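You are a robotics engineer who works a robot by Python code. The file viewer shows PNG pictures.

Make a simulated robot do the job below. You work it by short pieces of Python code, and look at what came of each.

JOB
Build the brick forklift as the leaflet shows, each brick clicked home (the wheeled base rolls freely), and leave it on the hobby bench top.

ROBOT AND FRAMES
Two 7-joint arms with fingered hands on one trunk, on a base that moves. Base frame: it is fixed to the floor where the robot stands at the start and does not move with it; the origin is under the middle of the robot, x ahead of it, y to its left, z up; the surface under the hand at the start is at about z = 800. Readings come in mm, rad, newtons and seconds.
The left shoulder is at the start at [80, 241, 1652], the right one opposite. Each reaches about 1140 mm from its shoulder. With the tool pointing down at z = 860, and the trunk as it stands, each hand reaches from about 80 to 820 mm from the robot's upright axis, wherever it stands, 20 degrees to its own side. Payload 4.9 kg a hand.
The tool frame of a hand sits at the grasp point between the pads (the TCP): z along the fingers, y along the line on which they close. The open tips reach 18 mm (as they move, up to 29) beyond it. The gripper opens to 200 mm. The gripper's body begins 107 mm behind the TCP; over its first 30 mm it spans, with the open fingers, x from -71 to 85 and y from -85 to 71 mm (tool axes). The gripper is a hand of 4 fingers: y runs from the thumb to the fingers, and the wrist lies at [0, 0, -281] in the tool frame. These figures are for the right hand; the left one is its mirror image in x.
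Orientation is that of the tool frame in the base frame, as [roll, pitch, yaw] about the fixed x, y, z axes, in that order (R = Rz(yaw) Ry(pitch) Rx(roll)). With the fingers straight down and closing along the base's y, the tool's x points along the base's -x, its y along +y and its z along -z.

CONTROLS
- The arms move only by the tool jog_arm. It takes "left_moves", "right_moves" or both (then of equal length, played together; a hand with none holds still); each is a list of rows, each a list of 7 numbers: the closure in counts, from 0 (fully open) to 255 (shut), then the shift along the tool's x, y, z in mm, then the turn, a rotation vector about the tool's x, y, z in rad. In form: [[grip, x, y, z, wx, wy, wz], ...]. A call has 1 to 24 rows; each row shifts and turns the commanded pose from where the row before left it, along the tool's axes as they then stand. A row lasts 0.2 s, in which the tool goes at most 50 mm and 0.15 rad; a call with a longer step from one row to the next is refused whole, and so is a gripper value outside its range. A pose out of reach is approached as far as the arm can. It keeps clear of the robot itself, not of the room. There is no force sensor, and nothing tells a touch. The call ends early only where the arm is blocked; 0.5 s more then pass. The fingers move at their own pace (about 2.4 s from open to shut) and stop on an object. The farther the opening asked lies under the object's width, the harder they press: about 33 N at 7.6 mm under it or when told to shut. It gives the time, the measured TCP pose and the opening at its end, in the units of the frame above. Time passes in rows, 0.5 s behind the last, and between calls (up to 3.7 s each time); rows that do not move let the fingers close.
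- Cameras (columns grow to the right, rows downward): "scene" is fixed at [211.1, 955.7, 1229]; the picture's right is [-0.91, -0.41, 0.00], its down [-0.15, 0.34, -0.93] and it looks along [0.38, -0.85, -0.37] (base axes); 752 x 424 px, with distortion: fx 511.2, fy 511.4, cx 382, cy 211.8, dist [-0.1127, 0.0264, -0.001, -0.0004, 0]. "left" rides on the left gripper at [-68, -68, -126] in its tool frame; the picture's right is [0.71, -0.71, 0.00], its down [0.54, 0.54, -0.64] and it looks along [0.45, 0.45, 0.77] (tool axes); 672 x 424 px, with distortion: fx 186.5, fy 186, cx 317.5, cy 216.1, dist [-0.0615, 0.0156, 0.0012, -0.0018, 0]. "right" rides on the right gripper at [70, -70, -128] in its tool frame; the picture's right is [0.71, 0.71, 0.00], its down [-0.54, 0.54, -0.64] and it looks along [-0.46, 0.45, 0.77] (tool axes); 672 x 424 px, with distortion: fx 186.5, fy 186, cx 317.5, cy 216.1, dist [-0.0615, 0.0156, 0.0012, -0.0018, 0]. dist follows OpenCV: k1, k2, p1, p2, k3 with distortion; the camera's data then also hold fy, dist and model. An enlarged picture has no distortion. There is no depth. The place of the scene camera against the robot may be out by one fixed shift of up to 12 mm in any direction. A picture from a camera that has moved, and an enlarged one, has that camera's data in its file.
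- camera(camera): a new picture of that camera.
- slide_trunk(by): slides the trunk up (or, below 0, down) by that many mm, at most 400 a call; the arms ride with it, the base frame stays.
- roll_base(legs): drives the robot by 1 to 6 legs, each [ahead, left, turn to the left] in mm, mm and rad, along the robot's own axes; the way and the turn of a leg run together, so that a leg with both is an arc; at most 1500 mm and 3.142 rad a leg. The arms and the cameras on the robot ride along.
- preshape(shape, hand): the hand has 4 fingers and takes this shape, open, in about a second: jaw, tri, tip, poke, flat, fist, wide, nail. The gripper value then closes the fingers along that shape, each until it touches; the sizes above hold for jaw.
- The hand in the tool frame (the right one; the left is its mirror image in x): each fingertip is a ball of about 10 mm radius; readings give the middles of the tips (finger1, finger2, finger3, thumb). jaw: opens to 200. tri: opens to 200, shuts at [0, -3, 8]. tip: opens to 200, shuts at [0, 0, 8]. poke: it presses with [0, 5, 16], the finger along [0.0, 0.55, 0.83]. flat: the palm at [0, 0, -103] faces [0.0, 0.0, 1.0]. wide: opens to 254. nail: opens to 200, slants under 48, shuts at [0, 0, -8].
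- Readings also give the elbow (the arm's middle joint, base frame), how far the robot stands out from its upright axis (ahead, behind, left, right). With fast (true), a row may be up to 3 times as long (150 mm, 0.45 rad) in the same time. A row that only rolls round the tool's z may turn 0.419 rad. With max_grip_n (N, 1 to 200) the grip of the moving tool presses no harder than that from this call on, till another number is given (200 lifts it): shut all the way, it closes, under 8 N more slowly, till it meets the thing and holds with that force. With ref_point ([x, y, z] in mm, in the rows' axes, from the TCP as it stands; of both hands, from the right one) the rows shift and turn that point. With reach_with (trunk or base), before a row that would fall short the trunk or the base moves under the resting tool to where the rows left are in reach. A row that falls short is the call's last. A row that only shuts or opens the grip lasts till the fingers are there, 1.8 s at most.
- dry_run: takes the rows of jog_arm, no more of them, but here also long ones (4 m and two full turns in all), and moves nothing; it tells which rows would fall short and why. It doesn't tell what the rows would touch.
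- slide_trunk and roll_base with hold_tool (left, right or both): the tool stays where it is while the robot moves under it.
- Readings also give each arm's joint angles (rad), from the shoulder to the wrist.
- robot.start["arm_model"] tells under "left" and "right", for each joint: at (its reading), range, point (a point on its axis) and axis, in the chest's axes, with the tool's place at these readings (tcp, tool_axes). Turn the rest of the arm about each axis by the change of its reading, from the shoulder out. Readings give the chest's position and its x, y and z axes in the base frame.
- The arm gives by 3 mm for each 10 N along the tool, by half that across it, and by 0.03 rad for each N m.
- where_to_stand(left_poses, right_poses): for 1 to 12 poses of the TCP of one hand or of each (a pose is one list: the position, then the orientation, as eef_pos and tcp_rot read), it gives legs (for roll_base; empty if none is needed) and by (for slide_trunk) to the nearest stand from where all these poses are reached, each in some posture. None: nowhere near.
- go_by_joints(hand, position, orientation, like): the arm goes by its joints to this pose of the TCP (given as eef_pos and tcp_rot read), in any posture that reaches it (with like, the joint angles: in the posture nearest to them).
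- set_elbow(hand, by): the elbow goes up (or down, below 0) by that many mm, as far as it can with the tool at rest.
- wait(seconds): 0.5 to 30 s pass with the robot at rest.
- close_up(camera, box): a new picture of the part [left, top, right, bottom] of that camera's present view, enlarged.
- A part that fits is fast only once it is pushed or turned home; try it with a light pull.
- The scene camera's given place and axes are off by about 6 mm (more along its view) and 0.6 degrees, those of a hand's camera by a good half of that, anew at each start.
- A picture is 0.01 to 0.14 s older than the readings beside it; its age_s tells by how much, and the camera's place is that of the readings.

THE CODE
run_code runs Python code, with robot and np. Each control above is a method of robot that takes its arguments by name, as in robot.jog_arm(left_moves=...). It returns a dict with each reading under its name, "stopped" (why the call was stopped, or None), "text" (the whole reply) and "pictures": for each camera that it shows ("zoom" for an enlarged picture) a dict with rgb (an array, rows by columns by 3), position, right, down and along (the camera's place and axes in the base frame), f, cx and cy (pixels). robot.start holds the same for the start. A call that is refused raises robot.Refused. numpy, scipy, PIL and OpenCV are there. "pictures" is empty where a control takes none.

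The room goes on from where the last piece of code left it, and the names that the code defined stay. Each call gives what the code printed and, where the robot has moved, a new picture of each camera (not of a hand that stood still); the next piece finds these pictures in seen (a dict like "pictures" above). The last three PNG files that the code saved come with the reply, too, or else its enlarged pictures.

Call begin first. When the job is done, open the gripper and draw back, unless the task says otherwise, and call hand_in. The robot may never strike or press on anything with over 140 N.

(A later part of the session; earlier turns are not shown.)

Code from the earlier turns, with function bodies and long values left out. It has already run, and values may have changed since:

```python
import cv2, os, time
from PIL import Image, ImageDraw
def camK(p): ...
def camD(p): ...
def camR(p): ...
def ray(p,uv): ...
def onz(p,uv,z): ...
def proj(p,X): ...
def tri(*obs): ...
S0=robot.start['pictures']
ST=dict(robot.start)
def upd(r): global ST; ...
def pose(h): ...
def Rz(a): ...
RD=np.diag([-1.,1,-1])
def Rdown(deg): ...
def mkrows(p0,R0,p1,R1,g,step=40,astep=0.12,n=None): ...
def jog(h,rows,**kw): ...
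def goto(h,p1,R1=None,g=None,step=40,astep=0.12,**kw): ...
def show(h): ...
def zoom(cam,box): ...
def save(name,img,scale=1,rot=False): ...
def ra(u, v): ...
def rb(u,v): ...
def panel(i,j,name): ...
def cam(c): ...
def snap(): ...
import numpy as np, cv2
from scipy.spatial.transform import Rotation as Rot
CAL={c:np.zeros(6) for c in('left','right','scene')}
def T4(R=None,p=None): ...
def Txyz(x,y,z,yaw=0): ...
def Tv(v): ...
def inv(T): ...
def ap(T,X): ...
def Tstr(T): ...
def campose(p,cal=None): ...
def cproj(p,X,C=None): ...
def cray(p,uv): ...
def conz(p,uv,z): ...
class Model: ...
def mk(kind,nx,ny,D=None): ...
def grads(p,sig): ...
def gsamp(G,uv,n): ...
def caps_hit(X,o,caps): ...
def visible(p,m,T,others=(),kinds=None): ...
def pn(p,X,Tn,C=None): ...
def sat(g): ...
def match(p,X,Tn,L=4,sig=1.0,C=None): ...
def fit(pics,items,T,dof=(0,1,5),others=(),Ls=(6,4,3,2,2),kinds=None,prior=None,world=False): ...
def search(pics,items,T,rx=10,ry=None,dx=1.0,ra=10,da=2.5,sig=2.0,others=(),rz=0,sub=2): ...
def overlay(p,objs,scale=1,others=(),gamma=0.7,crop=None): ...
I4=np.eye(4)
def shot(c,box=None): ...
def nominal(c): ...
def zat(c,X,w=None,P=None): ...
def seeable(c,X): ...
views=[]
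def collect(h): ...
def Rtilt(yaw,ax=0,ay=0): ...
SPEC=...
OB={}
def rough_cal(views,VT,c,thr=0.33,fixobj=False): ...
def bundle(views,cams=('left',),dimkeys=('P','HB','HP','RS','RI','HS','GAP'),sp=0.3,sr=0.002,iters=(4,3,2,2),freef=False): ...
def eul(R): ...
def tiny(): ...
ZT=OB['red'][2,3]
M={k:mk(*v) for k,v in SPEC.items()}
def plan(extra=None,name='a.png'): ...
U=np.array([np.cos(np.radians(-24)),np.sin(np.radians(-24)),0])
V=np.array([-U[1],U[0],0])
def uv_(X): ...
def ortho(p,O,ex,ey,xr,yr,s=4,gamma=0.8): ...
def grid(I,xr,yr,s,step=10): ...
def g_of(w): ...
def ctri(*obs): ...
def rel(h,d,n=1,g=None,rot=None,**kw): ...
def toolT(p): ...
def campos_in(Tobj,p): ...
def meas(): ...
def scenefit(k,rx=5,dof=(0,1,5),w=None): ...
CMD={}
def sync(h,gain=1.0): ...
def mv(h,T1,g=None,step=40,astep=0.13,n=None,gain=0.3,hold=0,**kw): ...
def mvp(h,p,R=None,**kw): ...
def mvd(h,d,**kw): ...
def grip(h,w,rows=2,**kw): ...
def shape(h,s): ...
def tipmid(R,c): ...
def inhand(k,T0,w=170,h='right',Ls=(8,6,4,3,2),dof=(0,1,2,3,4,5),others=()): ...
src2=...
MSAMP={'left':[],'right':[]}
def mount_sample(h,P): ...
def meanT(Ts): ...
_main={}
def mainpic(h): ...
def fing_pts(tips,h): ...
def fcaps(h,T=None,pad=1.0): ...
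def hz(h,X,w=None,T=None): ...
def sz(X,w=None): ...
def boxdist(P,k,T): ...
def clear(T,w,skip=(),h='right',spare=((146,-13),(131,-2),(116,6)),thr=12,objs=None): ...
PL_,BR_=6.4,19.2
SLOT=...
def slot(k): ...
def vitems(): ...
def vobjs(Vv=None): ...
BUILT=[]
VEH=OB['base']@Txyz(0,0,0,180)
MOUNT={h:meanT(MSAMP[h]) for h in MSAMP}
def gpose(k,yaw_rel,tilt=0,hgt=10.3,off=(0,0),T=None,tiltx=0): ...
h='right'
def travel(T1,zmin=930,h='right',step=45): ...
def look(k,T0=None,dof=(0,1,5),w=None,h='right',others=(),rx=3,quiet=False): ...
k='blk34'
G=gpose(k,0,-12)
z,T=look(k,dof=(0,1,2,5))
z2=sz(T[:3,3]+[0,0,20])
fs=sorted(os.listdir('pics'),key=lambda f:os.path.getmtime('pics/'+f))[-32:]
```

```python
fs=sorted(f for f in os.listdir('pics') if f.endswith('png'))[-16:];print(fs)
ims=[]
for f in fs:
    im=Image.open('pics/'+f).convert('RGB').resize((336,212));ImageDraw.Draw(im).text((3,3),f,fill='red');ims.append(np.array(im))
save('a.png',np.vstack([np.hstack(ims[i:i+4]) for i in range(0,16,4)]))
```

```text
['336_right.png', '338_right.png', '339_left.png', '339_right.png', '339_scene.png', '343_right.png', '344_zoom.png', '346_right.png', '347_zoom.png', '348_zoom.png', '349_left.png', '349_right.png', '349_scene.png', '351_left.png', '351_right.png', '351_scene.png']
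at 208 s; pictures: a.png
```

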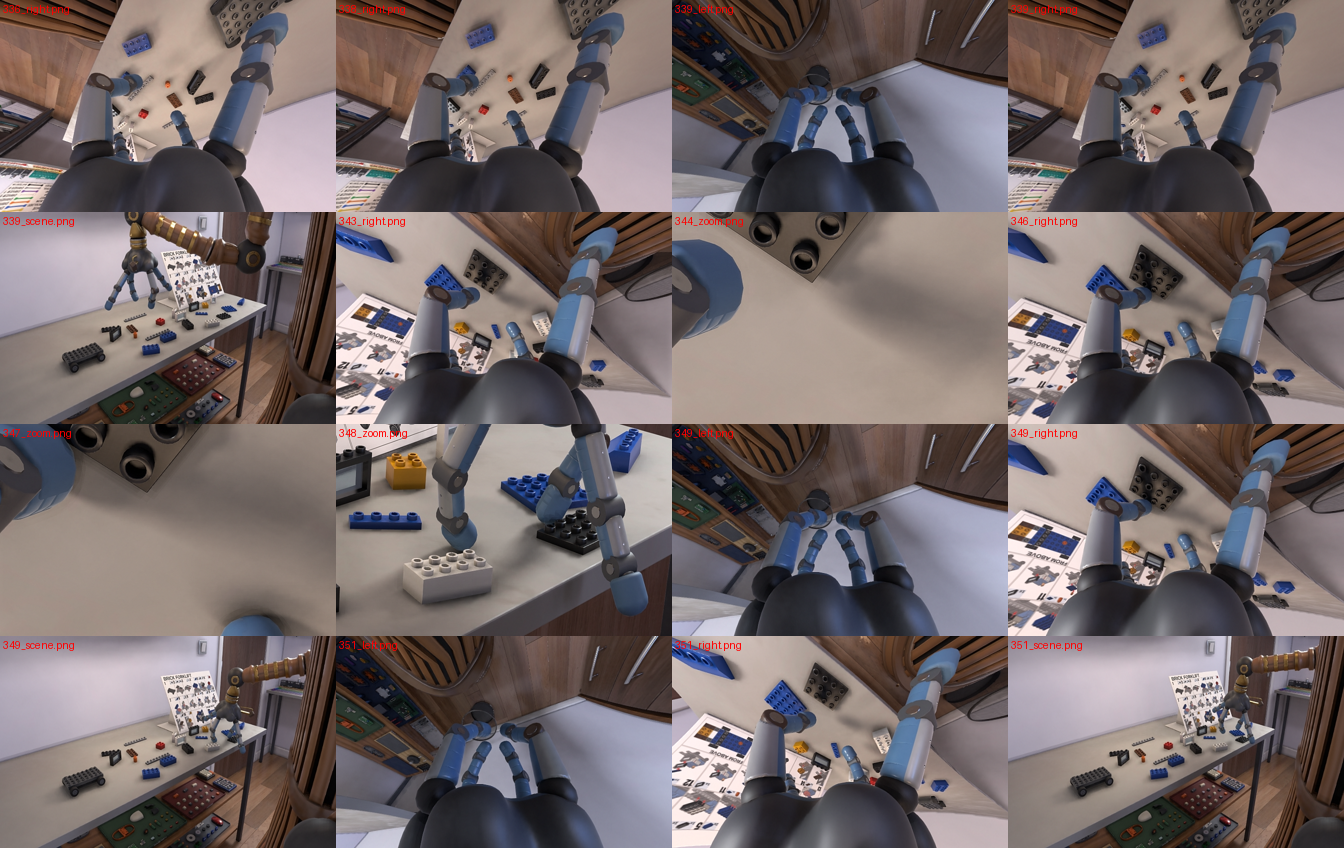

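```python
def look(k,T0=None,dof=(0,1,5),w=None,h='right',others=(),rx=3,quiet=False,thr=0.2,maxd=4):
    T0=OB[k] if T0 is None else T0
    z=hz(h,ap(T0,np.array([0,0,M[k].H*0.6])),w or max(112,SPEC[k][1]*22,SPEC[k][2]*30))
    T=T0
    if rx: T,s=search([z],[(M[k],I4)],T0,rx,dx=0.75,ra=0,sub=4,others=others,sig=1.5)
    T,i=fit([z],[(M[k],I4)],T,dof,Ls=(8,6,4,3,2),others=others)
    if not quiet:print(k,Tstr(T),'| tool',Tstr(inv(CMD[h]@T4(RD))@T),round(i['sc'],2))
    if i['sc']<thr or np.linalg.norm(T[:3,3]-T0[:3,3])>maxd+rx:
        save('bad.png',overlay(z,[(M[k],T)]));raise RuntimeError('poor fit for '+k)
    return z,T
P=mainpic('right');P['cam']='right';P['tR']=pose('right')[1]
c=conz(P,(307,101),ZT+6);print(c)
z=hz('right',c,150)
T,s=search([z],[(M[k],I4)],Txyz(c[0],c[1],ZT,-34),8,dx=1.2,ra=24,da=3,sub=4);T,i=fit([z],[(M[k],I4)],T,(0,1,2,5));print(Tstr(T),i['sc'],uv_(T[:3,3]));OB[k]=T
def survey(keys=None):
    out={}
    for k in keys or [k for k in OB if k not in BUILT and k!='base']:
        z=sz(OB[k][:3,3]+[0,0,8]);oth=[(M[j],OB[j]) for j in OB if j!=k and j not in BUILT and np.linalg.norm(OB[j][:3,3]-OB[k][:3,3])<150]
        try:
            T,i=fit([z],[(M[k],I4)],OB[k],(0,1,5),others=oth,Ls=(6,4,2));out[k]=(round(float(np.linalg.norm(T[:2,3]-OB[k][:2,3])),1),round(i['sc'],2))
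        except Exception as e: out[k]='hidden'
    print(out)
survey()
for tl in(-12,-8,0): print(tl,clear(gpose('blk34',0,tl),76,('blk34',)))
save('a.png',overlay(z,[(M[k],T)]))
```

```text
[ 346.28 -171.99  808.56]
[353.58 -173.81 802.39] yaw -23.64 tiltY 0.00 tiltX 0.00 0.3973571038080004 [393.71 -14.97]
{'red': (0.3, 0.5), 'brown': (0.2, 0.5), 'blueA': (0.2, 0.5), 'blueB': (0.1, 0.5), 'grayA': (0.1, 0.46), 'blkwinA': (0.0, 0.49), 'blk24p': (0.0, 0.44), 'grayB': (0.0, 0.44), 'orange': (0.2, 0.56), 'wwinA': (0.1, 0.52), 'wwin4': (0.1, 0.5), 'blk24': (0.1, 0.44), 'wht24': (0.0, 0.45), 'blkwinB': (0.2, 0.45), 'yellow': (0.5, 0.48), 'wwinB': (8.7, 0.33), 'blue14': (0.3, 0.5), 'blk34': (0.1, 0.4), 'blue44': (0.2, 0.41), 'slope': (0.3, 0.31)}
-12 {}
-8 {}
0 {'s-:table': 1.6}
at 208 s; pictures: a.png
```

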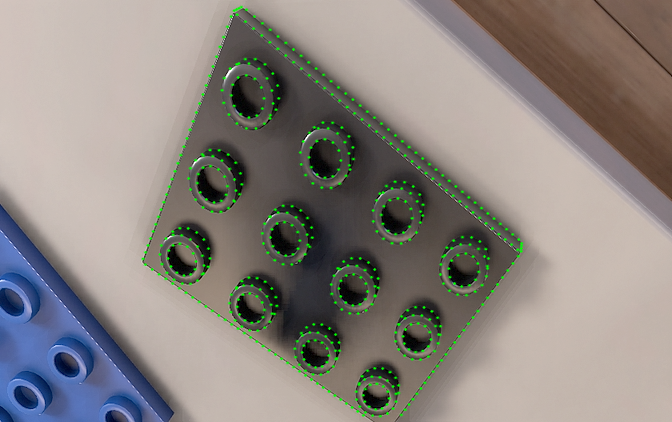

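```python
G=gpose(k,0,-5);print(clear(G,76,(k,)))
mv(h,T4(None,[0,0,35])@G,step=15);z,T=look(k,dof=(0,1,2,5))
OB[k]=T;G=gpose(k,0,-5)
mv(h,T4(None,[0,0,8])@G,step=8);z,T=look(k,dof=(0,1,2,5));OB[k]=T
G=gpose(k,0,-5,10.2)
mv(h,G,step=3,gain=0);z,T=look(k,dof=(0,1,2,5));show(h);print(ST['right_fingertips'])
z2=sz(T[:3,3]+[0,0,20])
save('a.png',np.hstack([overlay(z,[(M[k],T)])[:420],z2['rgb'][:420]]))
```

```text
{'s-:table': 11.7}
blk34 [355.00 -173.93 802.86] yaw -23.43 tiltY 0.00 tiltX 0.00 | tool [-2.63 0.38 -52.57] yaw 0.24 tiltY 4.94 tiltX -0.02 0.4
blk34 [355.70 -175.09 803.89] yaw -23.32 tiltY 0.00 tiltX 0.00 | tool [-0.30 -0.41 -24.69] yaw 0.23 tiltY 4.93 tiltX -0.03 0.38
blk34 [355.34 -174.52 803.14] yaw -23.77 tiltY 0.00 tiltX 0.00 | tool [-1.50 0.38 -18.86] yaw -0.45 tiltY 5.00 tiltX -0.04 0.37
right [ 353.8 -174.   821.3] [ -0.21  -5.1  -23.3 ] open 75.1 q [-0.6  -0.94  0.69  1.99  0.53 -1.15 -1.21] t 211.9
[[145.3, 0.6, -12.7], [-0.4, 47.2, 8.5], [-146.2, 0.4, -13.1], [0.0, -47.4, 8.1]]
at 212 s; pictures: scene, right, a.png
```

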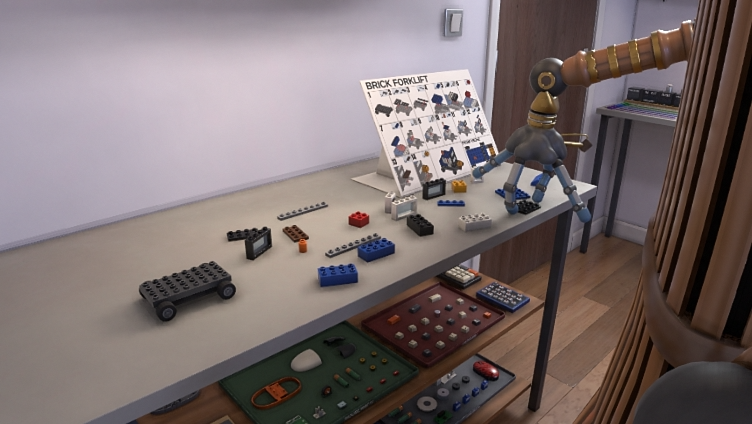

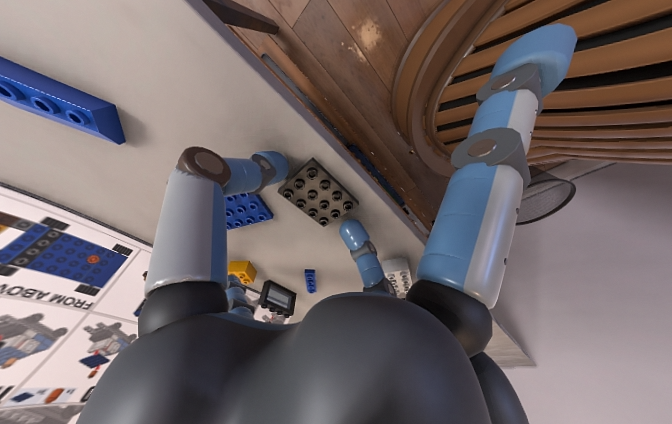

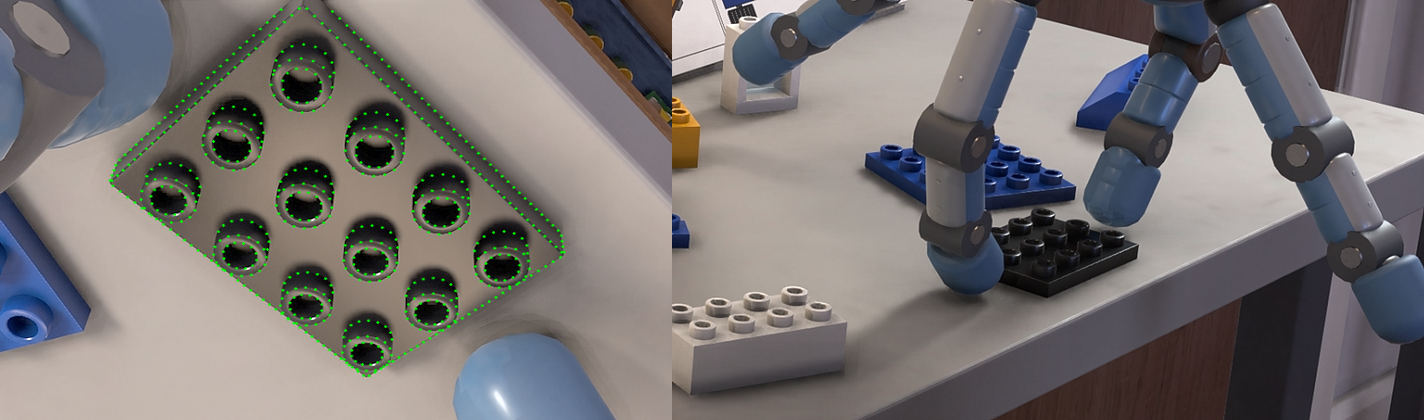

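```python
mvd(h,[0.8,-0.5,-0.9],gain=0);z,T=look(k,dof=(0,1,2,5))
grip(h,0,rows=4,max_grip_n=8);print(ST['right_fingertips'])
z,T=look(k,T,dof=range(6),rx=0)
mvd(h,[0,0,12],step=3,gain=0)
z,T=look(k,T4(None,[0,0,12])@T,dof=range(6));print(ST['right_opening'],ST['right_fingertips'])
z2=sz(T[:3,3]+[0,0,20])
save('a.png',np.hstack([overlay(z,[(M[k],T)])[:420],z2['rgb'][:420]]))
```

```text
blk34 [355.09 -175.05 803.48] yaw -23.72 tiltY 0.00 tiltX 0.00 | tool [-2.35 -0.06 -17.55] yaw -0.41 tiltY 5.00 tiltX -0.04 0.36
grip 0 -> 53.9 [-0.1, 32.9, 7.2] [0.3, -36.4, 7.5]
[[130.8, 0.4, -1.6], [-0.1, 32.9, 7.2], [-133.4, -0.7, -1.8], [0.3, -36.4, 7.5]]
blk34 [354.23 -174.93 803.68] yaw -23.71 tiltY 1.41 tiltX -0.05 | tool [-3.16 -0.30 -17.27] yaw -0.40 tiltY 6.41 tiltX -0.09 0.22
blk34 [353.04 -172.93 815.73] yaw -24.52 tiltY -3.70 tiltX -3.93 | tool [-5.04 1.07 -17.06] yaw -1.20 tiltY 1.30 tiltX -4.04 0.05
Traceback (most recent call last):
  File "code42", line 6, in <module>
    z,T=look(k,T4(None,[0,0,12])@T,dof=range(6));print(ST['right_opening'],ST['right_fingertips'])
        ~~~~^^^^^^^^^^^^^^^^^^^^^^^^^^^^^^^^^^^^
  File "code40", line 10, in look
    save('bad.png',overlay(z,[(M[k],T)]));raise RuntimeError('poor fit for '+k)
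                                          ^^^^^^^^^^^^^^^^^^^^^^^^^^^^^^^^^^^^^
RuntimeError: poor fit for blk34
at 216 s; pictures: scene, right, bad.png
```

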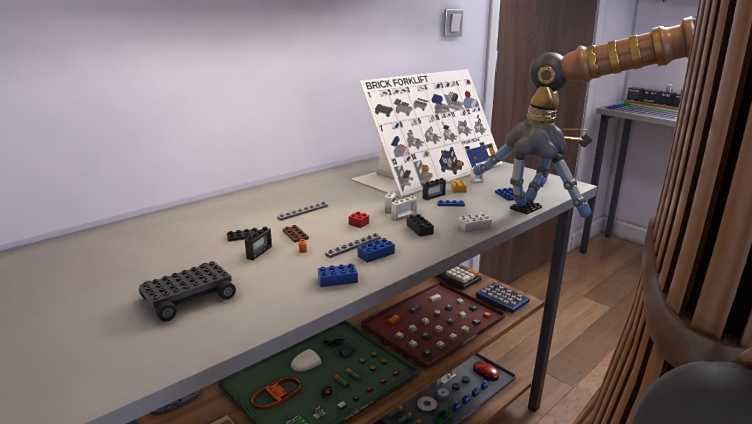

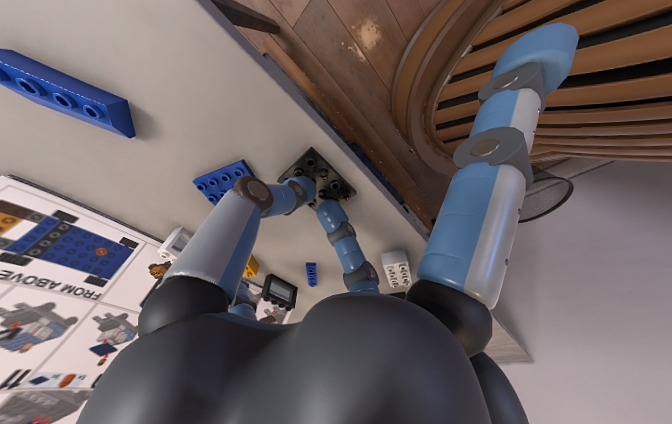

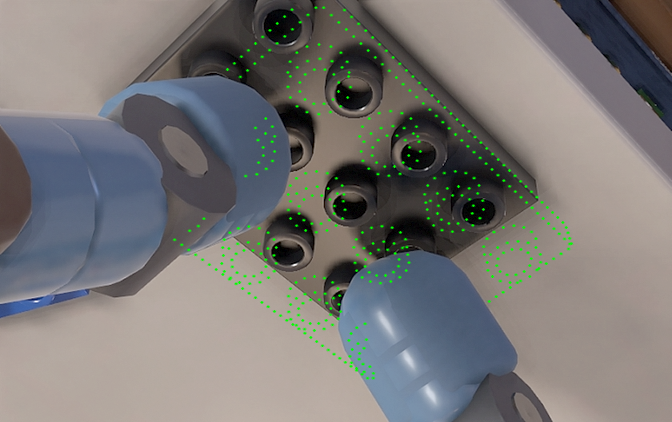

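```python
print(ST['right_opening'],ST['right_fingertips'])
grip(h,76,rows=3)
fs=sorted(f for f in os.listdir('pics') if f.endswith('zoom.png'))[-3:];print(fs)
save('a.png',np.hstack([np.array(Image.open('pics/'+f).convert('RGB'))[:420] for f in fs[:2]]))
OB[k][2,3]=802.8
z,T=look(k,dof=(0,1,2,5));OB[k]=T
```

```text
38.1 [[146.8, -0.1, -13.4], [0.3, 27.6, 7.6], [-142.2, -0.1, -10.1], [0.0, -30.2, 7.7]]
grip 76 -> 74.4 [-0.7, 48.6, 7.5] [0.3, -47.6, 8.3]
['387_zoom.png', '390_zoom.png', '393_zoom.png']
blk34 [352.38 -178.64 803.41] yaw -23.85 tiltY 0.00 tiltX 0.00 | tool [-4.46 -4.44 -29.48] yaw -0.53 tiltY 5.00 tiltX -0.05 0.38
at 218 s; pictures: scene, right, a.png
```

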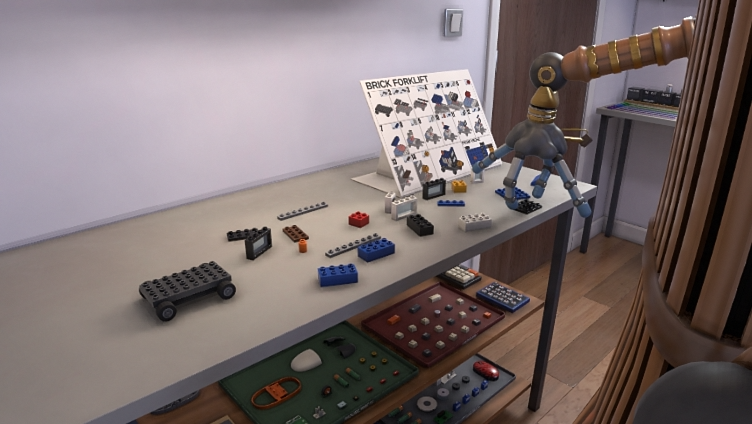

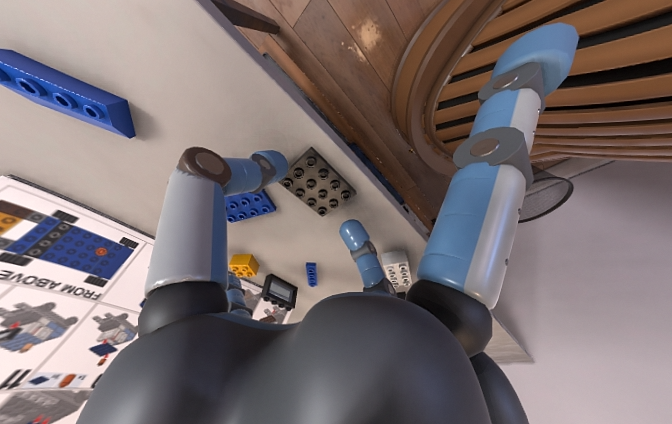

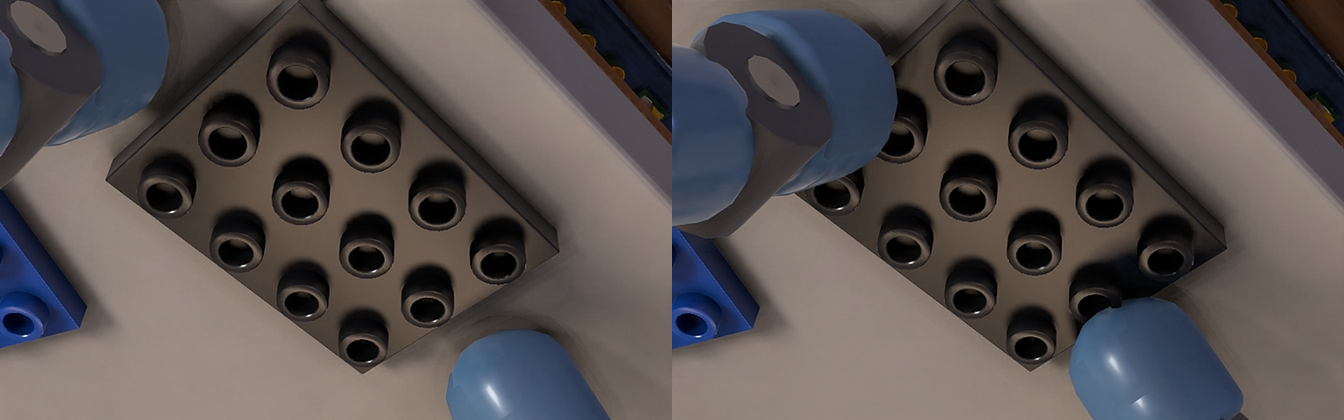

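```python
G=gpose(k,0,-5,9.8)
mv(h,T4(None,[0,0,9])@G,step=4,gain=0);z,T=look(k,dof=(0,1,2,5));OB[k]=T
grip(h,72,rows=2)
G=gpose(k,0,-5,9.3)
mv(h,G,step=3,gain=0);z,T=look(k,dof=(0,1,2,5));print(ST['right_fingertips'])
for i in range(3):
    grip(h,0,rows=1,max_grip_n=3);print(ST['time'])
z,T=look(k,T,dof=range(6),rx=0,thr=0);za=overlay(z,[(M[k],T)])
mvd(h,[0,0,4],step=2,gain=0)
z,T=look(k,T4(None,[0,0,2])@T,dof=range(6),thr=0,maxd=20);print(ST['right_opening'],ST['right_fingertips'])
z2=sz(T[:3,3]+[0,0,20])
save('a.png',np.vstack([np.hstack([za[:420],overlay(z,[(M[k],T)])[:420]]),np.hstack([z2['rgb'][:420,:672],z2['rgb'][:420,:672]*0])]))
```

```text
blk34 [353.12 -178.81 802.45] yaw -23.76 tiltY 0.00 tiltX 0.00 | tool [-0.98 0.14 -27.75] yaw 0.09 tiltY 5.00 tiltX 0.01 0.37
grip 72 -> 70.4 [-0.2, 45.0, 7.9] [-0.3, -45.8, 7.6]
blk34 [353.01 -178.35 802.30] yaw -23.82 tiltY 0.00 tiltX 0.00 | tool [-1.11 0.38 -17.39] yaw -0.06 tiltY 5.00 tiltX -0.01 0.37
[[145.9, -0.5, -14.0], [-0.2, 45.0, 7.9], [-145.8, 0.7, -13.1], [-0.3, -45.8, 7.6]]
grip 0 -> 59.3 [0.3, 40.3, 8.7] [0.6, -37.7, 7.2]
221.6
grip 0 -> 55.0 [-0.3, 37.8, 8.1] [0.3, -36.0, 8.2]
222.3
grip 0 -> 54.5 [-0.3, 37.8, 8.1] [0.3, -36.0, 8.2]
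222.6
blk34 [353.11 -178.11 802.39] yaw -23.75 tiltY 0.17 tiltX -0.11 | tool [-1.11 0.64 -17.30] yaw 0.02 tiltY 5.17 tiltX -0.10 0.38
blk34 [352.66 -178.07 803.27] yaw -23.76 tiltY 0.19 tiltX -0.17 | tool [-1.81 0.49 -20.37] yaw -0.00 tiltY 5.19 tiltX -0.17 0.4
52.2 [[133.3, -0.2, -4.2], [0.3, 35.9, 8.2], [-132.2, -0.6, -2.2], [-0.1, -34.1, 8.3]]
at 223 s; pictures: scene, right, a.png
```

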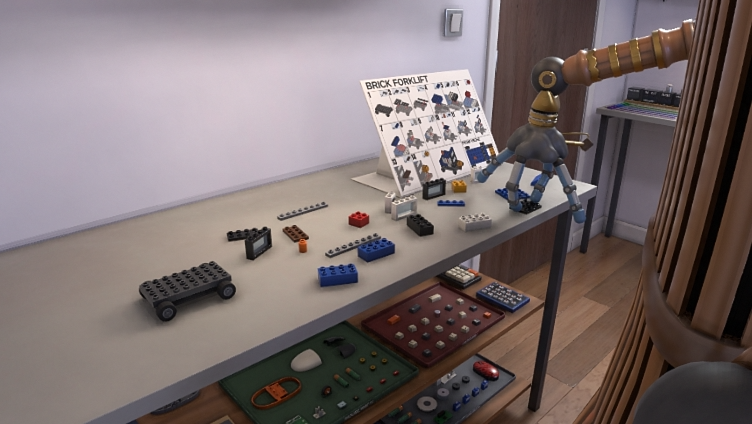

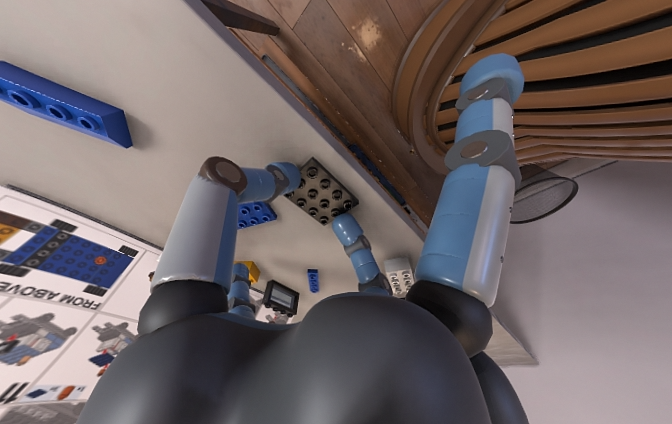

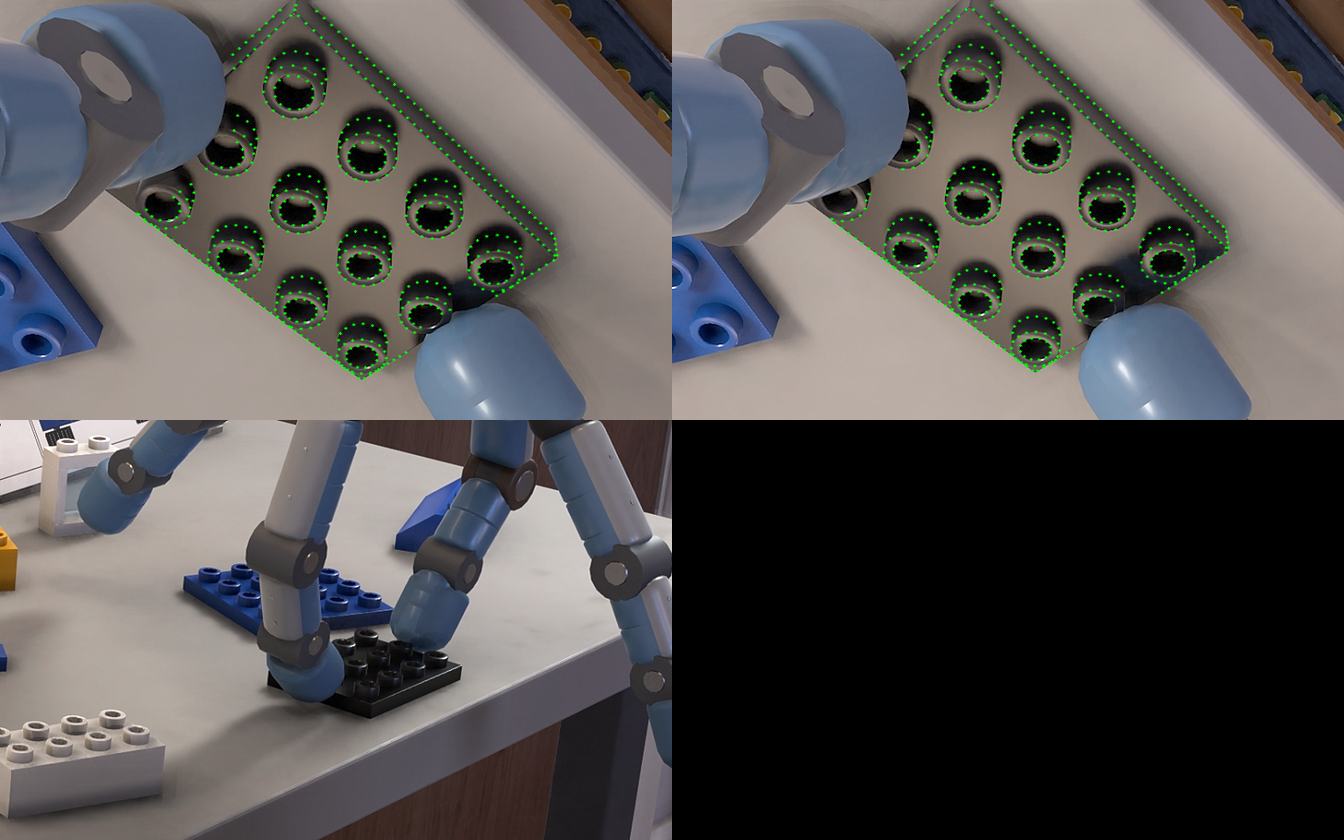

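```python
grip(h,76,rows=2)
z,T=look(k,dof=(0,1,2,5));OB[k]=T
for i in range(9):
    mvd(h,[0,0,-1.0],gain=0);z,T=look(k,T,dof=(0,1,2,5),rx=0,quiet=True)
    print(round(CMD[h][2,3],1),'plate in tool',(inv(CMD[h])@T)[:3,3],ST['right_fingertips'][1],ST['right_fingertips'][3],ST['right_opening'])
z2=sz(T[:3,3]+[0,0,20])
save('a.png',np.hstack([overlay(z,[(M[k],T)])[:420],z2['rgb'][:420]]))
```

```text
grip 76 -> 76.6 [0.1, 48.6, 8.1] [-0.8, -47.7, 8.5]
blk34 [353.15 -177.77 803.07] yaw -23.82 tiltY 0.00 tiltX 0.00 | tool [-1.49 0.96 -20.60] yaw -0.06 tiltY 5.00 tiltX -0.01 0.37
822.7 plate in tool [ 1.3   0.88 19.12] [0.1, 48.6, 8.1] [-0.8, -47.7, 8.5] 76.6
821.7 plate in tool [ 0.6   0.93 19.26] [0.1, 48.6, 8.1] [-0.8, -47.7, 8.5] 76.6
820.7 plate in tool [ 0.63  1.24 17.67] [0.1, 48.6, 8.1] [-0.8, -47.7, 8.5] 76.6
819.7 plate in tool [ 0.25  0.81 17.02] [0.1, 48.6, 8.1] [-0.8, -47.7, 8.5] 76.9
818.7 plate in tool [ 0.25  0.8  16.9 ] [0.1, 48.6, 8.1] [-0.5, -47.1, 8.5] 77.0
817.7 plate in tool [ 0.29  0.33 17.37] [-0.3, 47.3, 8.2] [-0.5, -47.1, 8.5] 74.2
816.7 plate in tool [ 0.41  0.19 17.11] [-0.3, 47.3, 8.2] [-0.5, -47.1, 8.5] 74.3
815.7 plate in tool [ 0.51  0.59 16.62] [-0.5, 47.5, 7.7] [-0.5, -47.1, 8.5] 76.2
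814.7 plate in tool [ 0.34 -0.2  16.94] [-0.1, 47.2, 8.0] [0.1, -47.6, 7.8] 76.8
at 230 s; pictures: scene, right, a.png
```

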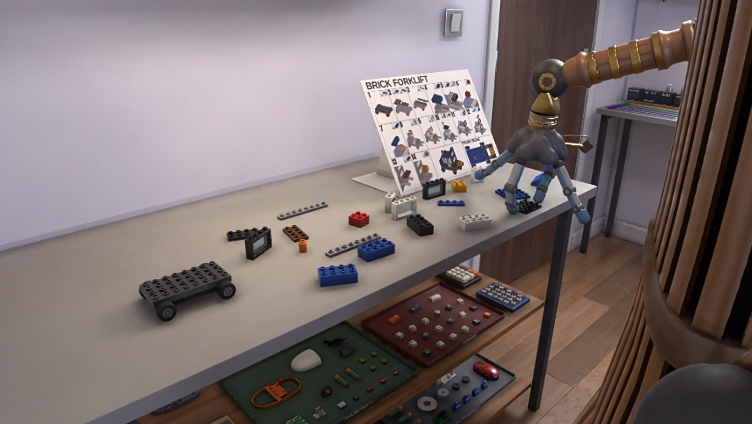

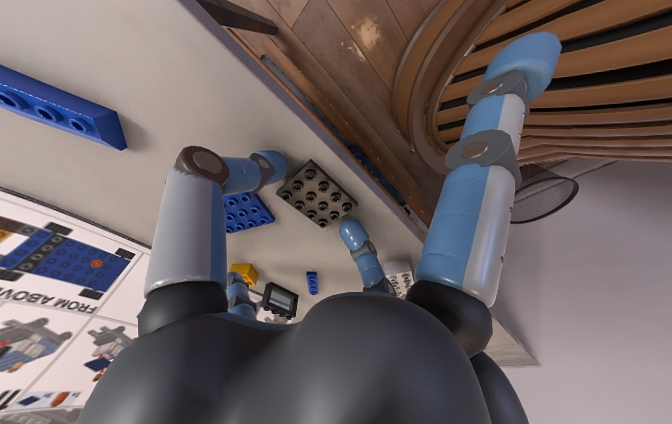

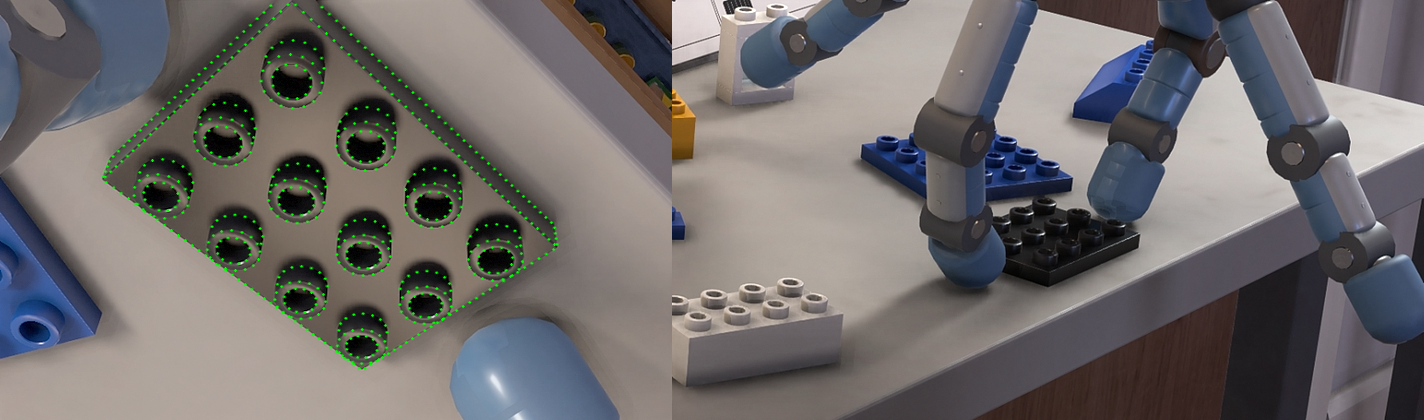

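```python
mvd(h,[0,0,20],step=8,gain=0);sync(h,0.5)
travel(T4(Rdown(-66),[690,420,930]))
shape(h,'nail');ims=[]
for w in [76,66,60,54,48,32]:
    grip(h,w,rows=3);print(ST['right_fingertips'][0])
    T=CMD[h];z=sz(T[:3,3]-T[:3,1]*(w/2+15)+[0,0,10])
    xr=(-w/2-65,-w/2+15);yr=(-55,25)
    ims.append(grid(ortho(z,T[:3,3],T[:3,1],T[:3,2],xr,yr,6),xr,yr,6)[:480,:480])
save('a.png',np.vstack([np.hstack(ims[:3]),np.hstack(ims[3:])]))
```

```text
grip 76 -> 76.3 [-0.1, 47.6, 8.3] [0.1, -47.8, 8.0]
[138.3, -0.4, -6.4]
grip 66 -> 65.7 [-0.2, 43.4, 2.7] [-0.2, -43.0, 4.0]
[143.7, 0.2, -10.9]
grip 60 -> 60.3 [-0.3, 40.0, 0.8] [0.8, -39.5, -0.1]
[145.4, 0.1, -12.8]
grip 54 -> 53.9 [0.5, 35.8, -3.3] [0.8, -36.2, -3.1]
[145.4, 0.1, -12.8]
grip 48 -> 48.5 [-0.4, 34.6, -8.8] [0.6, -33.1, -6.5]
[139.9, 0.2, -7.7]
grip 32 -> 33.4 [0.2, 24.0, -8.9] [0.1, -25.8, -9.0]
[138.5, 0.0, -6.1]
at 248 s; pictures: scene, right, a.png
```

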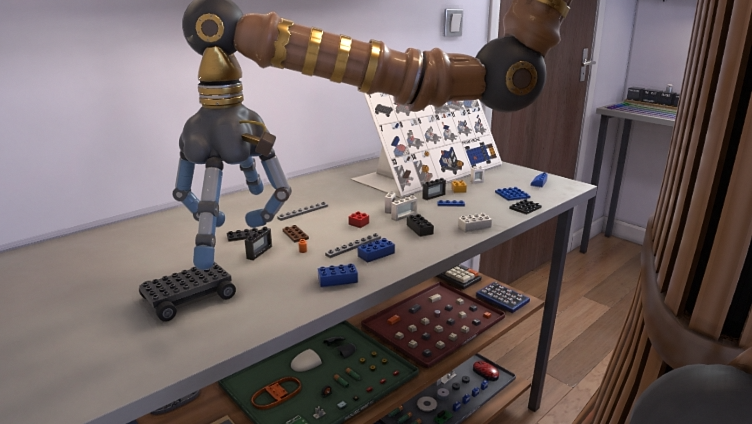

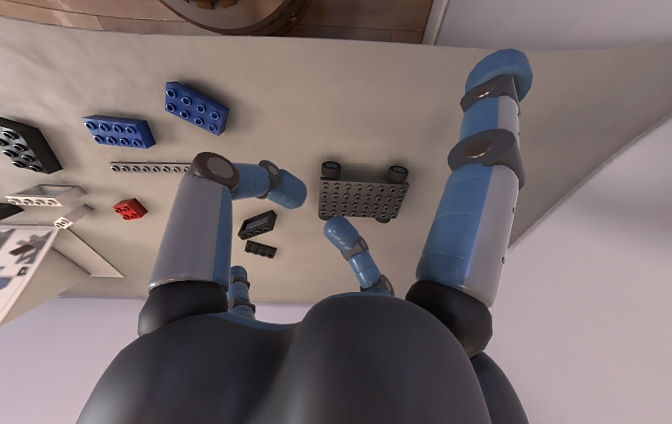

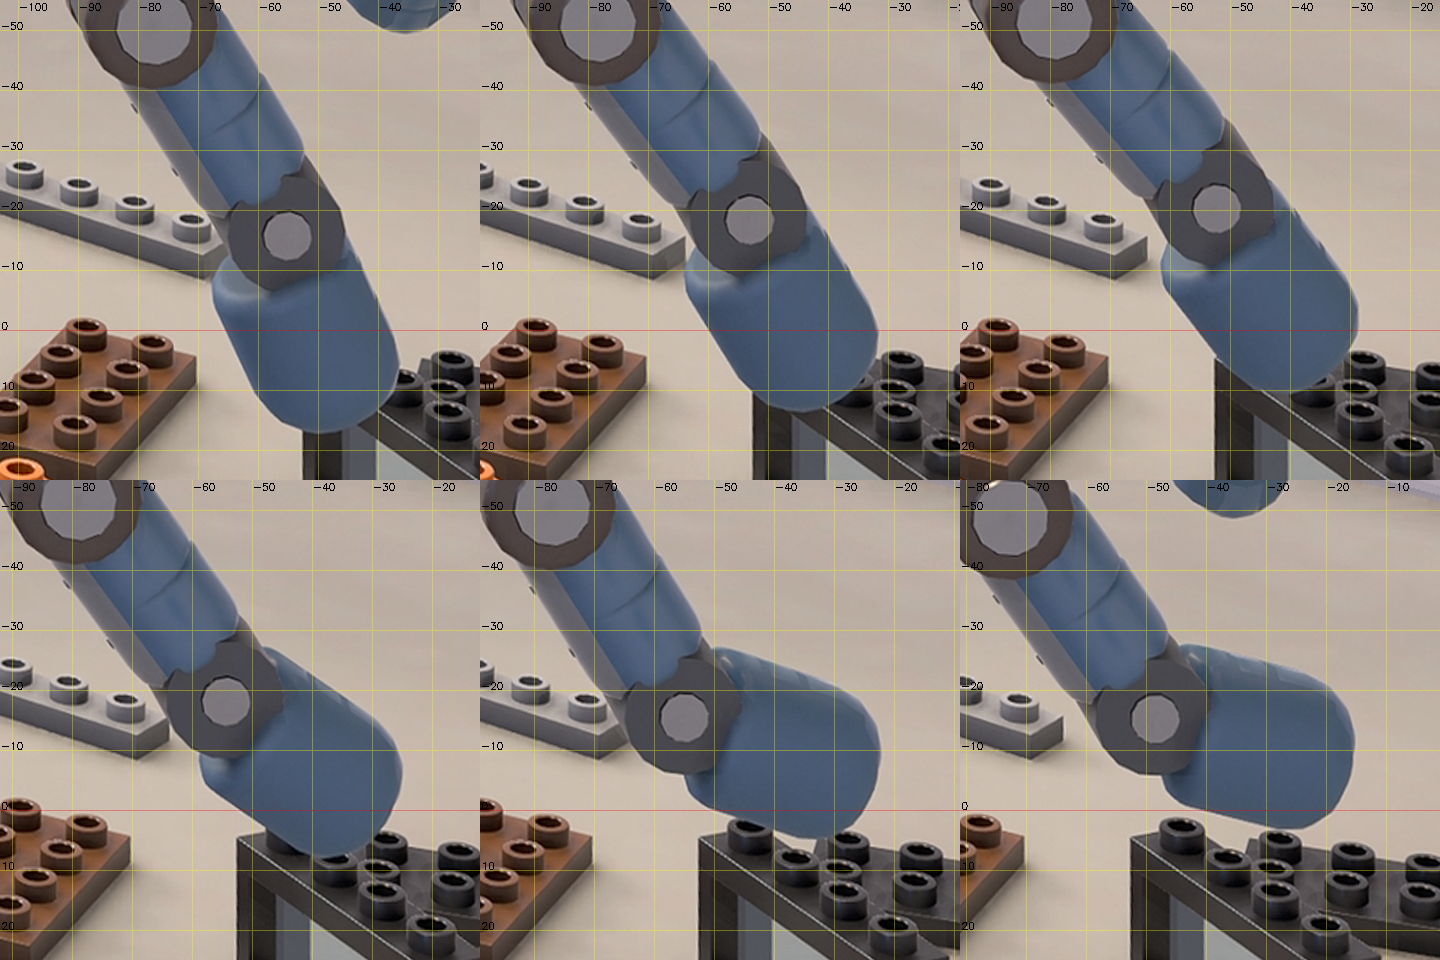

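```python
def fing_pts(tips,h):
    out=[]
    for t in np.array(tips,float):
        r=np.hypot(t[0],t[1]);d=np.array([t[0],t[1],0])/max(r,1e-6);z=np.array([0,0,1.])
        k2r=np.interp(r,[7,17,26,40,48,110,116,146],[23,32,40,53,59,111,116,135]);k1r=np.interp(r,[7,17,26,40,48,110,116,146],[52,58,66,77,82,102,104,110])
        k2z=np.interp(r,[17,48,110,116,146],[-15,-17,-20,-22,-38]);k1z=np.interp(r,[17,48,110,146],[-48,-53,-64,-72])
        if r<50 and t[2]<3:
            s=np.clip((8-t[2])/16,0,1);k2r=k2r*(1-s)+s*(r+26);k1r=k1r*(1-s)+s*(r+49);k2z=-17;k1z=-51
        ch=[t,d*k2r+z*k2z,d*k1r+z*k1z,d*57+z*-113]
        pts=[(t,10.5)]
        for a_,b_,n,r0,r1 in zip(ch[:-1],ch[1:],(6,8,10),(10.5,12,12.5),(13,12,13)):
            for s in np.arange(1,n+1)/n: pts.append((a_+(b_-a_)*s,min(r1,r0+(r1-r0)*s*2)))
        out.append(pts)
    return out
def clear(T,w,skip=(),h='right',spare=((146,-13),(131,-2)),thr=12,objs=None,tz=8):
    res={}
    for sr,szz in spare:
        F=fing_pts([[sr,0,szz],[0,w/2+10,tz],[-sr,0,szz],[0,-w/2-10,tz]],h)
        for nm,f in zip(('s+','f','s-','t'),F):
            P=ap(T,np.array([c for c,r in f]));rr=np.array([r for c,r in f])
            for k,To in (objs or OB).items():
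                if k in skip: continue
                d=(boxdist(P,k,To)-rr).min();res[nm,k]=min(res.get((nm,k),99),d)
            u,v=P@U,P@V
            if nm[0]=='s':
                d=(np.hypot(np.maximum(358-u,0),np.maximum(P[:,2]-ZT,0))-rr).min();res[nm,'table']=min(res.get((nm,'table'),99),d)
            dl=np.abs((u-631-(P[:,2]-808)*0.585))*0.863;d=(np.hypot(dl,np.maximum(v-160,0))-rr).min();res[nm,'leaflet']=min(res.get((nm,'leaflet'),99),d)
    return {a+':'+b:round(float(d),1) for (a,b),d in res.items() if d<thr}
def npose(k,yaw_rel,tilt=0,hgt=3.0,off=(0,0),T=None):
    T=OB[k] if T is None else T;yaw=np.degrees(np.arctan2(T[1,0],T[0,0]))+yaw_rel
    R=Rtilt(yaw,0,tilt);c=ap(T,np.array([off[0],off[1],hgt+9.]));return T4(R,c+9*R[:,2]*1.0)
k='blk24p'
print(clear(npose(k,-180),42,(k,),tz=-9,thr=25))
grip(h,42,rows=2)
G=npose(k,-180);print(Tstr(G))
travel(T4(None,[0,0,45])@G);show(h)
z,T=look(k,dof=(0,1,2,5));OB[k]=T
mv(h,T4(None,[0,0,12])@npose(k,-180),step=10);z,T=look(k,dof=(0,1,2,5));OB[k]=T
mv(h,T4(None,[0,0,6])@npose(k,-180),step=4,gain=0)
for i in range(9):
    z,T=look(k,T,dof=(0,1,2,5),rx=0,quiet=True)
    print(round(CMD[h][2,3],1),'plate in tool',(inv(CMD[h])@T)[:3,3],ST['right_fingertips'][1],ST['right_fingertips'][3],ST['right_opening'])
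    if i<8: mvd(h,[0,0,-1.0],gain=0)
z2=sz(T[:3,3]+[0,0,20])
save('a.png',np.hstack([overlay(z,[(M[k],T)])[:420],z2['rgb'][:420]]))
```

```text
{'s+:table': -5.4, 's-:brown': 5.5, 's-:table': -5.4, 't:blkwinA': 2.4}
grip 42 -> 41.9 [0.4, 30.9, -7.6] [-0.5, -30.9, -8.2]
[844.58 228.33 805.64] yaw 45.76 tiltY 0.00 tiltX 180.00
right [844.8 226.2 851.2] [  -0.09   -0.11 -134.34] open 42.0 q [-0.46  0.45  0.41  1.15 -0.17 -1.56  0.86] t 252.7
blk24p [843.04 231.29 803.44] yaw 45.73 tiltY 0.00 tiltX 0.00 | tool [-1.49 -3.63 -47.37] yaw 179.99 tiltY -0.03 tiltX -0.03 0.43
blk24p [843.09 230.53 802.79] yaw 45.62 tiltY 0.00 tiltX 0.00 | tool [0.63 0.88 -15.54] yaw 179.91 tiltY -0.03 tiltX -0.03 0.39
811.8 plate in tool [-0.5  -0.36  8.18] [0.4, 30.9, -7.6] [-0.5, -30.9, -8.2] 42.0
810.8 plate in tool [-0.47  0.27  7.29] [0.4, 30.9, -7.6] [-0.5, -30.9, -8.2] 42.0
809.8 plate in tool [-0.63  0.55  6.48] [0.4, 30.9, -7.6] [-0.5, -30.9, -8.2] 42.0
808.8 plate in tool [-0.52 -0.32  5.72] [0.4, 30.9, -7.6] [-0.5, -30.9, -8.2] 42.0
807.8 plate in tool [0.21 0.33 4.03] [0.4, 30.9, -7.6] [-0.5, -30.9, -8.2] 42.0
806.8 plate in tool [0.65 0.28 3.43] [0.4, 30.9, -7.6] [-0.5, -30.9, -8.2] 42.0
805.8 plate in tool [-0.71  0.99  2.76] [0.4, 30.9, -7.6] [-0.5, -30.9, -8.2] 42.0
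804.8 plate in tool [-0.63  0.14  2.03] [0.4, 30.9, -7.6] [-0.5, -30.9, -8.2] 42.0
803.8 plate in tool [0.17 0.59 0.11] [0.4, 30.9, -7.6] [-0.5, -30.9, -8.2] 42.0
at 259 s; pictures: scene, right, a.png
```

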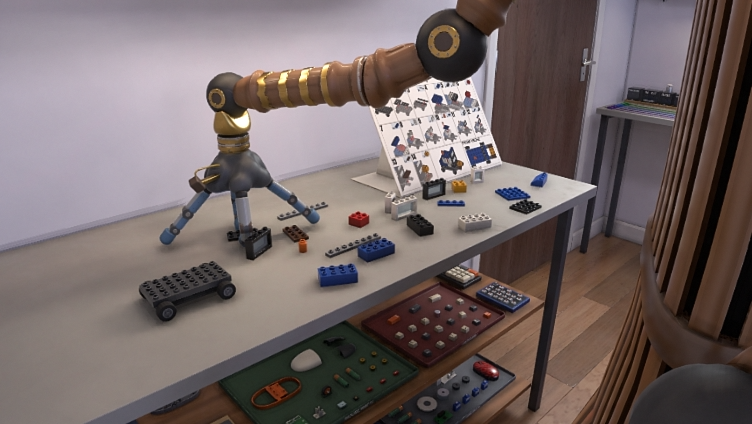

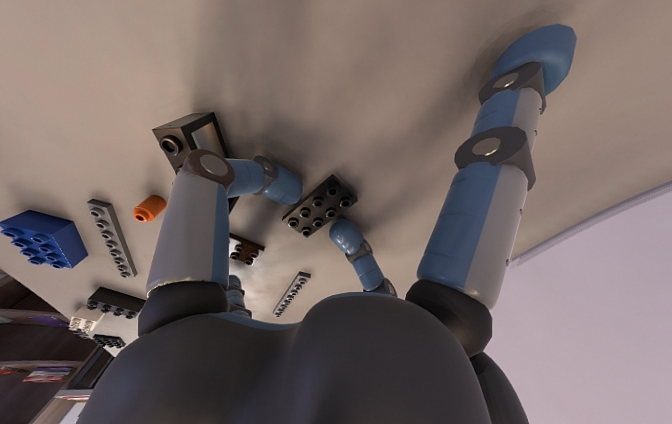

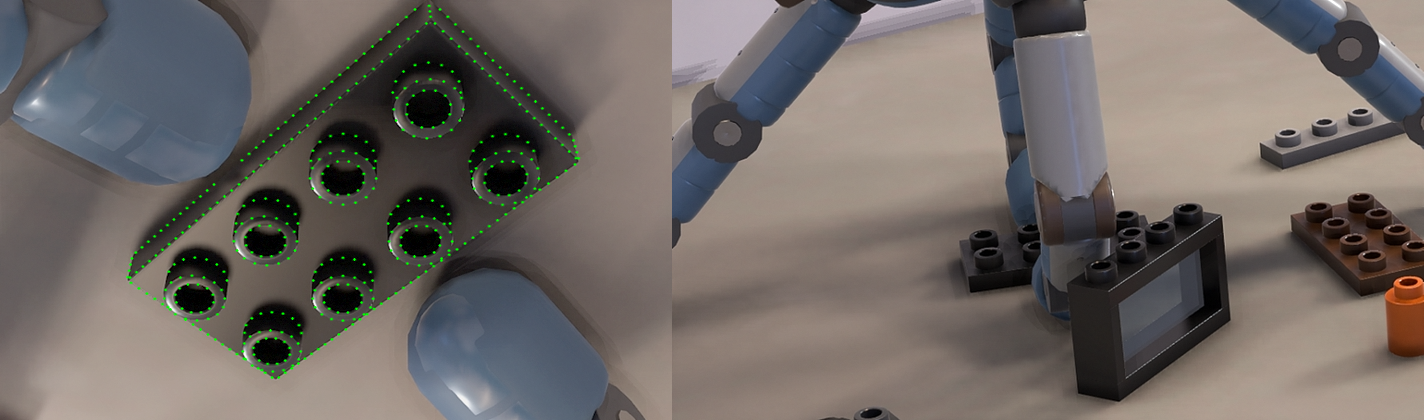

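```python
def rep(k,T,dof=(0,1,2,5),**kw):
    z,T=look(k,T,dof=dof,rx=0,quiet=True,**kw)
    print(round(CMD[h][2,3],1),'in tool',Tstr(inv(CMD[h]@T4(RD))@T),ST[h+'_fingertips'][1],ST[h+'_fingertips'][3],ST[h+'_opening']);return z,T
for i in range(3):
    mvd(h,[0,0,-1.0],gain=0);z,T=rep(k,T)
print(ST['right_fingertips'])
grip(h,0,rows=2,max_grip_n=5);z,T=rep(k,T,range(6),thr=0.1);za=overlay(z,[(M[k],T)]);print(ST['right_fingertips'])
Th=inv(CMD[h])@T
mvd(h,[0,0,10],n=2,gain=0);z,T=rep(k,CMD[h]@Th,range(6),thr=0,maxd=30)
z2=sz(T[:3,3]+[0,0,10])
save('a.png',np.vstack([np.hstack([za[:420],overlay(z,[(M[k],T)])[:420]]),np.hstack([z2['rgb'][:420,:672],z2['rgb'][:420,:672]*0])]))
```

```text
802.8 in tool [0.16 0.79 0.47] yaw 179.94 tiltY 0.00 tiltX 0.00 [0.4, 30.9, -7.6] [-0.5, -30.9, -8.2] 42.0
801.8 in tool [0.34 0.88 0.98] yaw 179.95 tiltY 0.00 tiltX 0.00 [0.4, 30.9, -7.6] [-0.5, -30.9, -8.2] 42.0
800.8 in tool [0.41 0.21 1.28] yaw 179.97 tiltY 0.00 tiltX 0.00 [0.4, 30.9, -7.6] [-0.5, -30.9, -8.2] 42.5
[[145.8, 0.0, -13.6], [0.4, 30.9, -7.6], [-145.6, -0.5, -14.3], [-0.5, -30.9, -8.2]]
grip 0 -> 27.3 [-0.3, 24.2, -8.3] [0.3, -23.5, -7.8]
800.8 in tool [0.63 -0.36 1.16] yaw -179.99 tiltY -0.08 tiltX 0.06 [-0.3, 24.2, -8.3] [0.3, -23.5, -7.8] 27.3
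[[145.8, 0.0, -13.6], [-0.3, 24.2, -8.3], [-145.6, -0.5, -14.3], [0.3, -23.5, -7.8]]
810.8 in tool [-0.38 -0.17 0.98] yaw -178.87 tiltY -1.54 tiltX -3.78 [0.0, 22.5, -8.6] [-0.3, -22.5, -9.3] 28.3
at 262 s; pictures: scene, right, a.png
```

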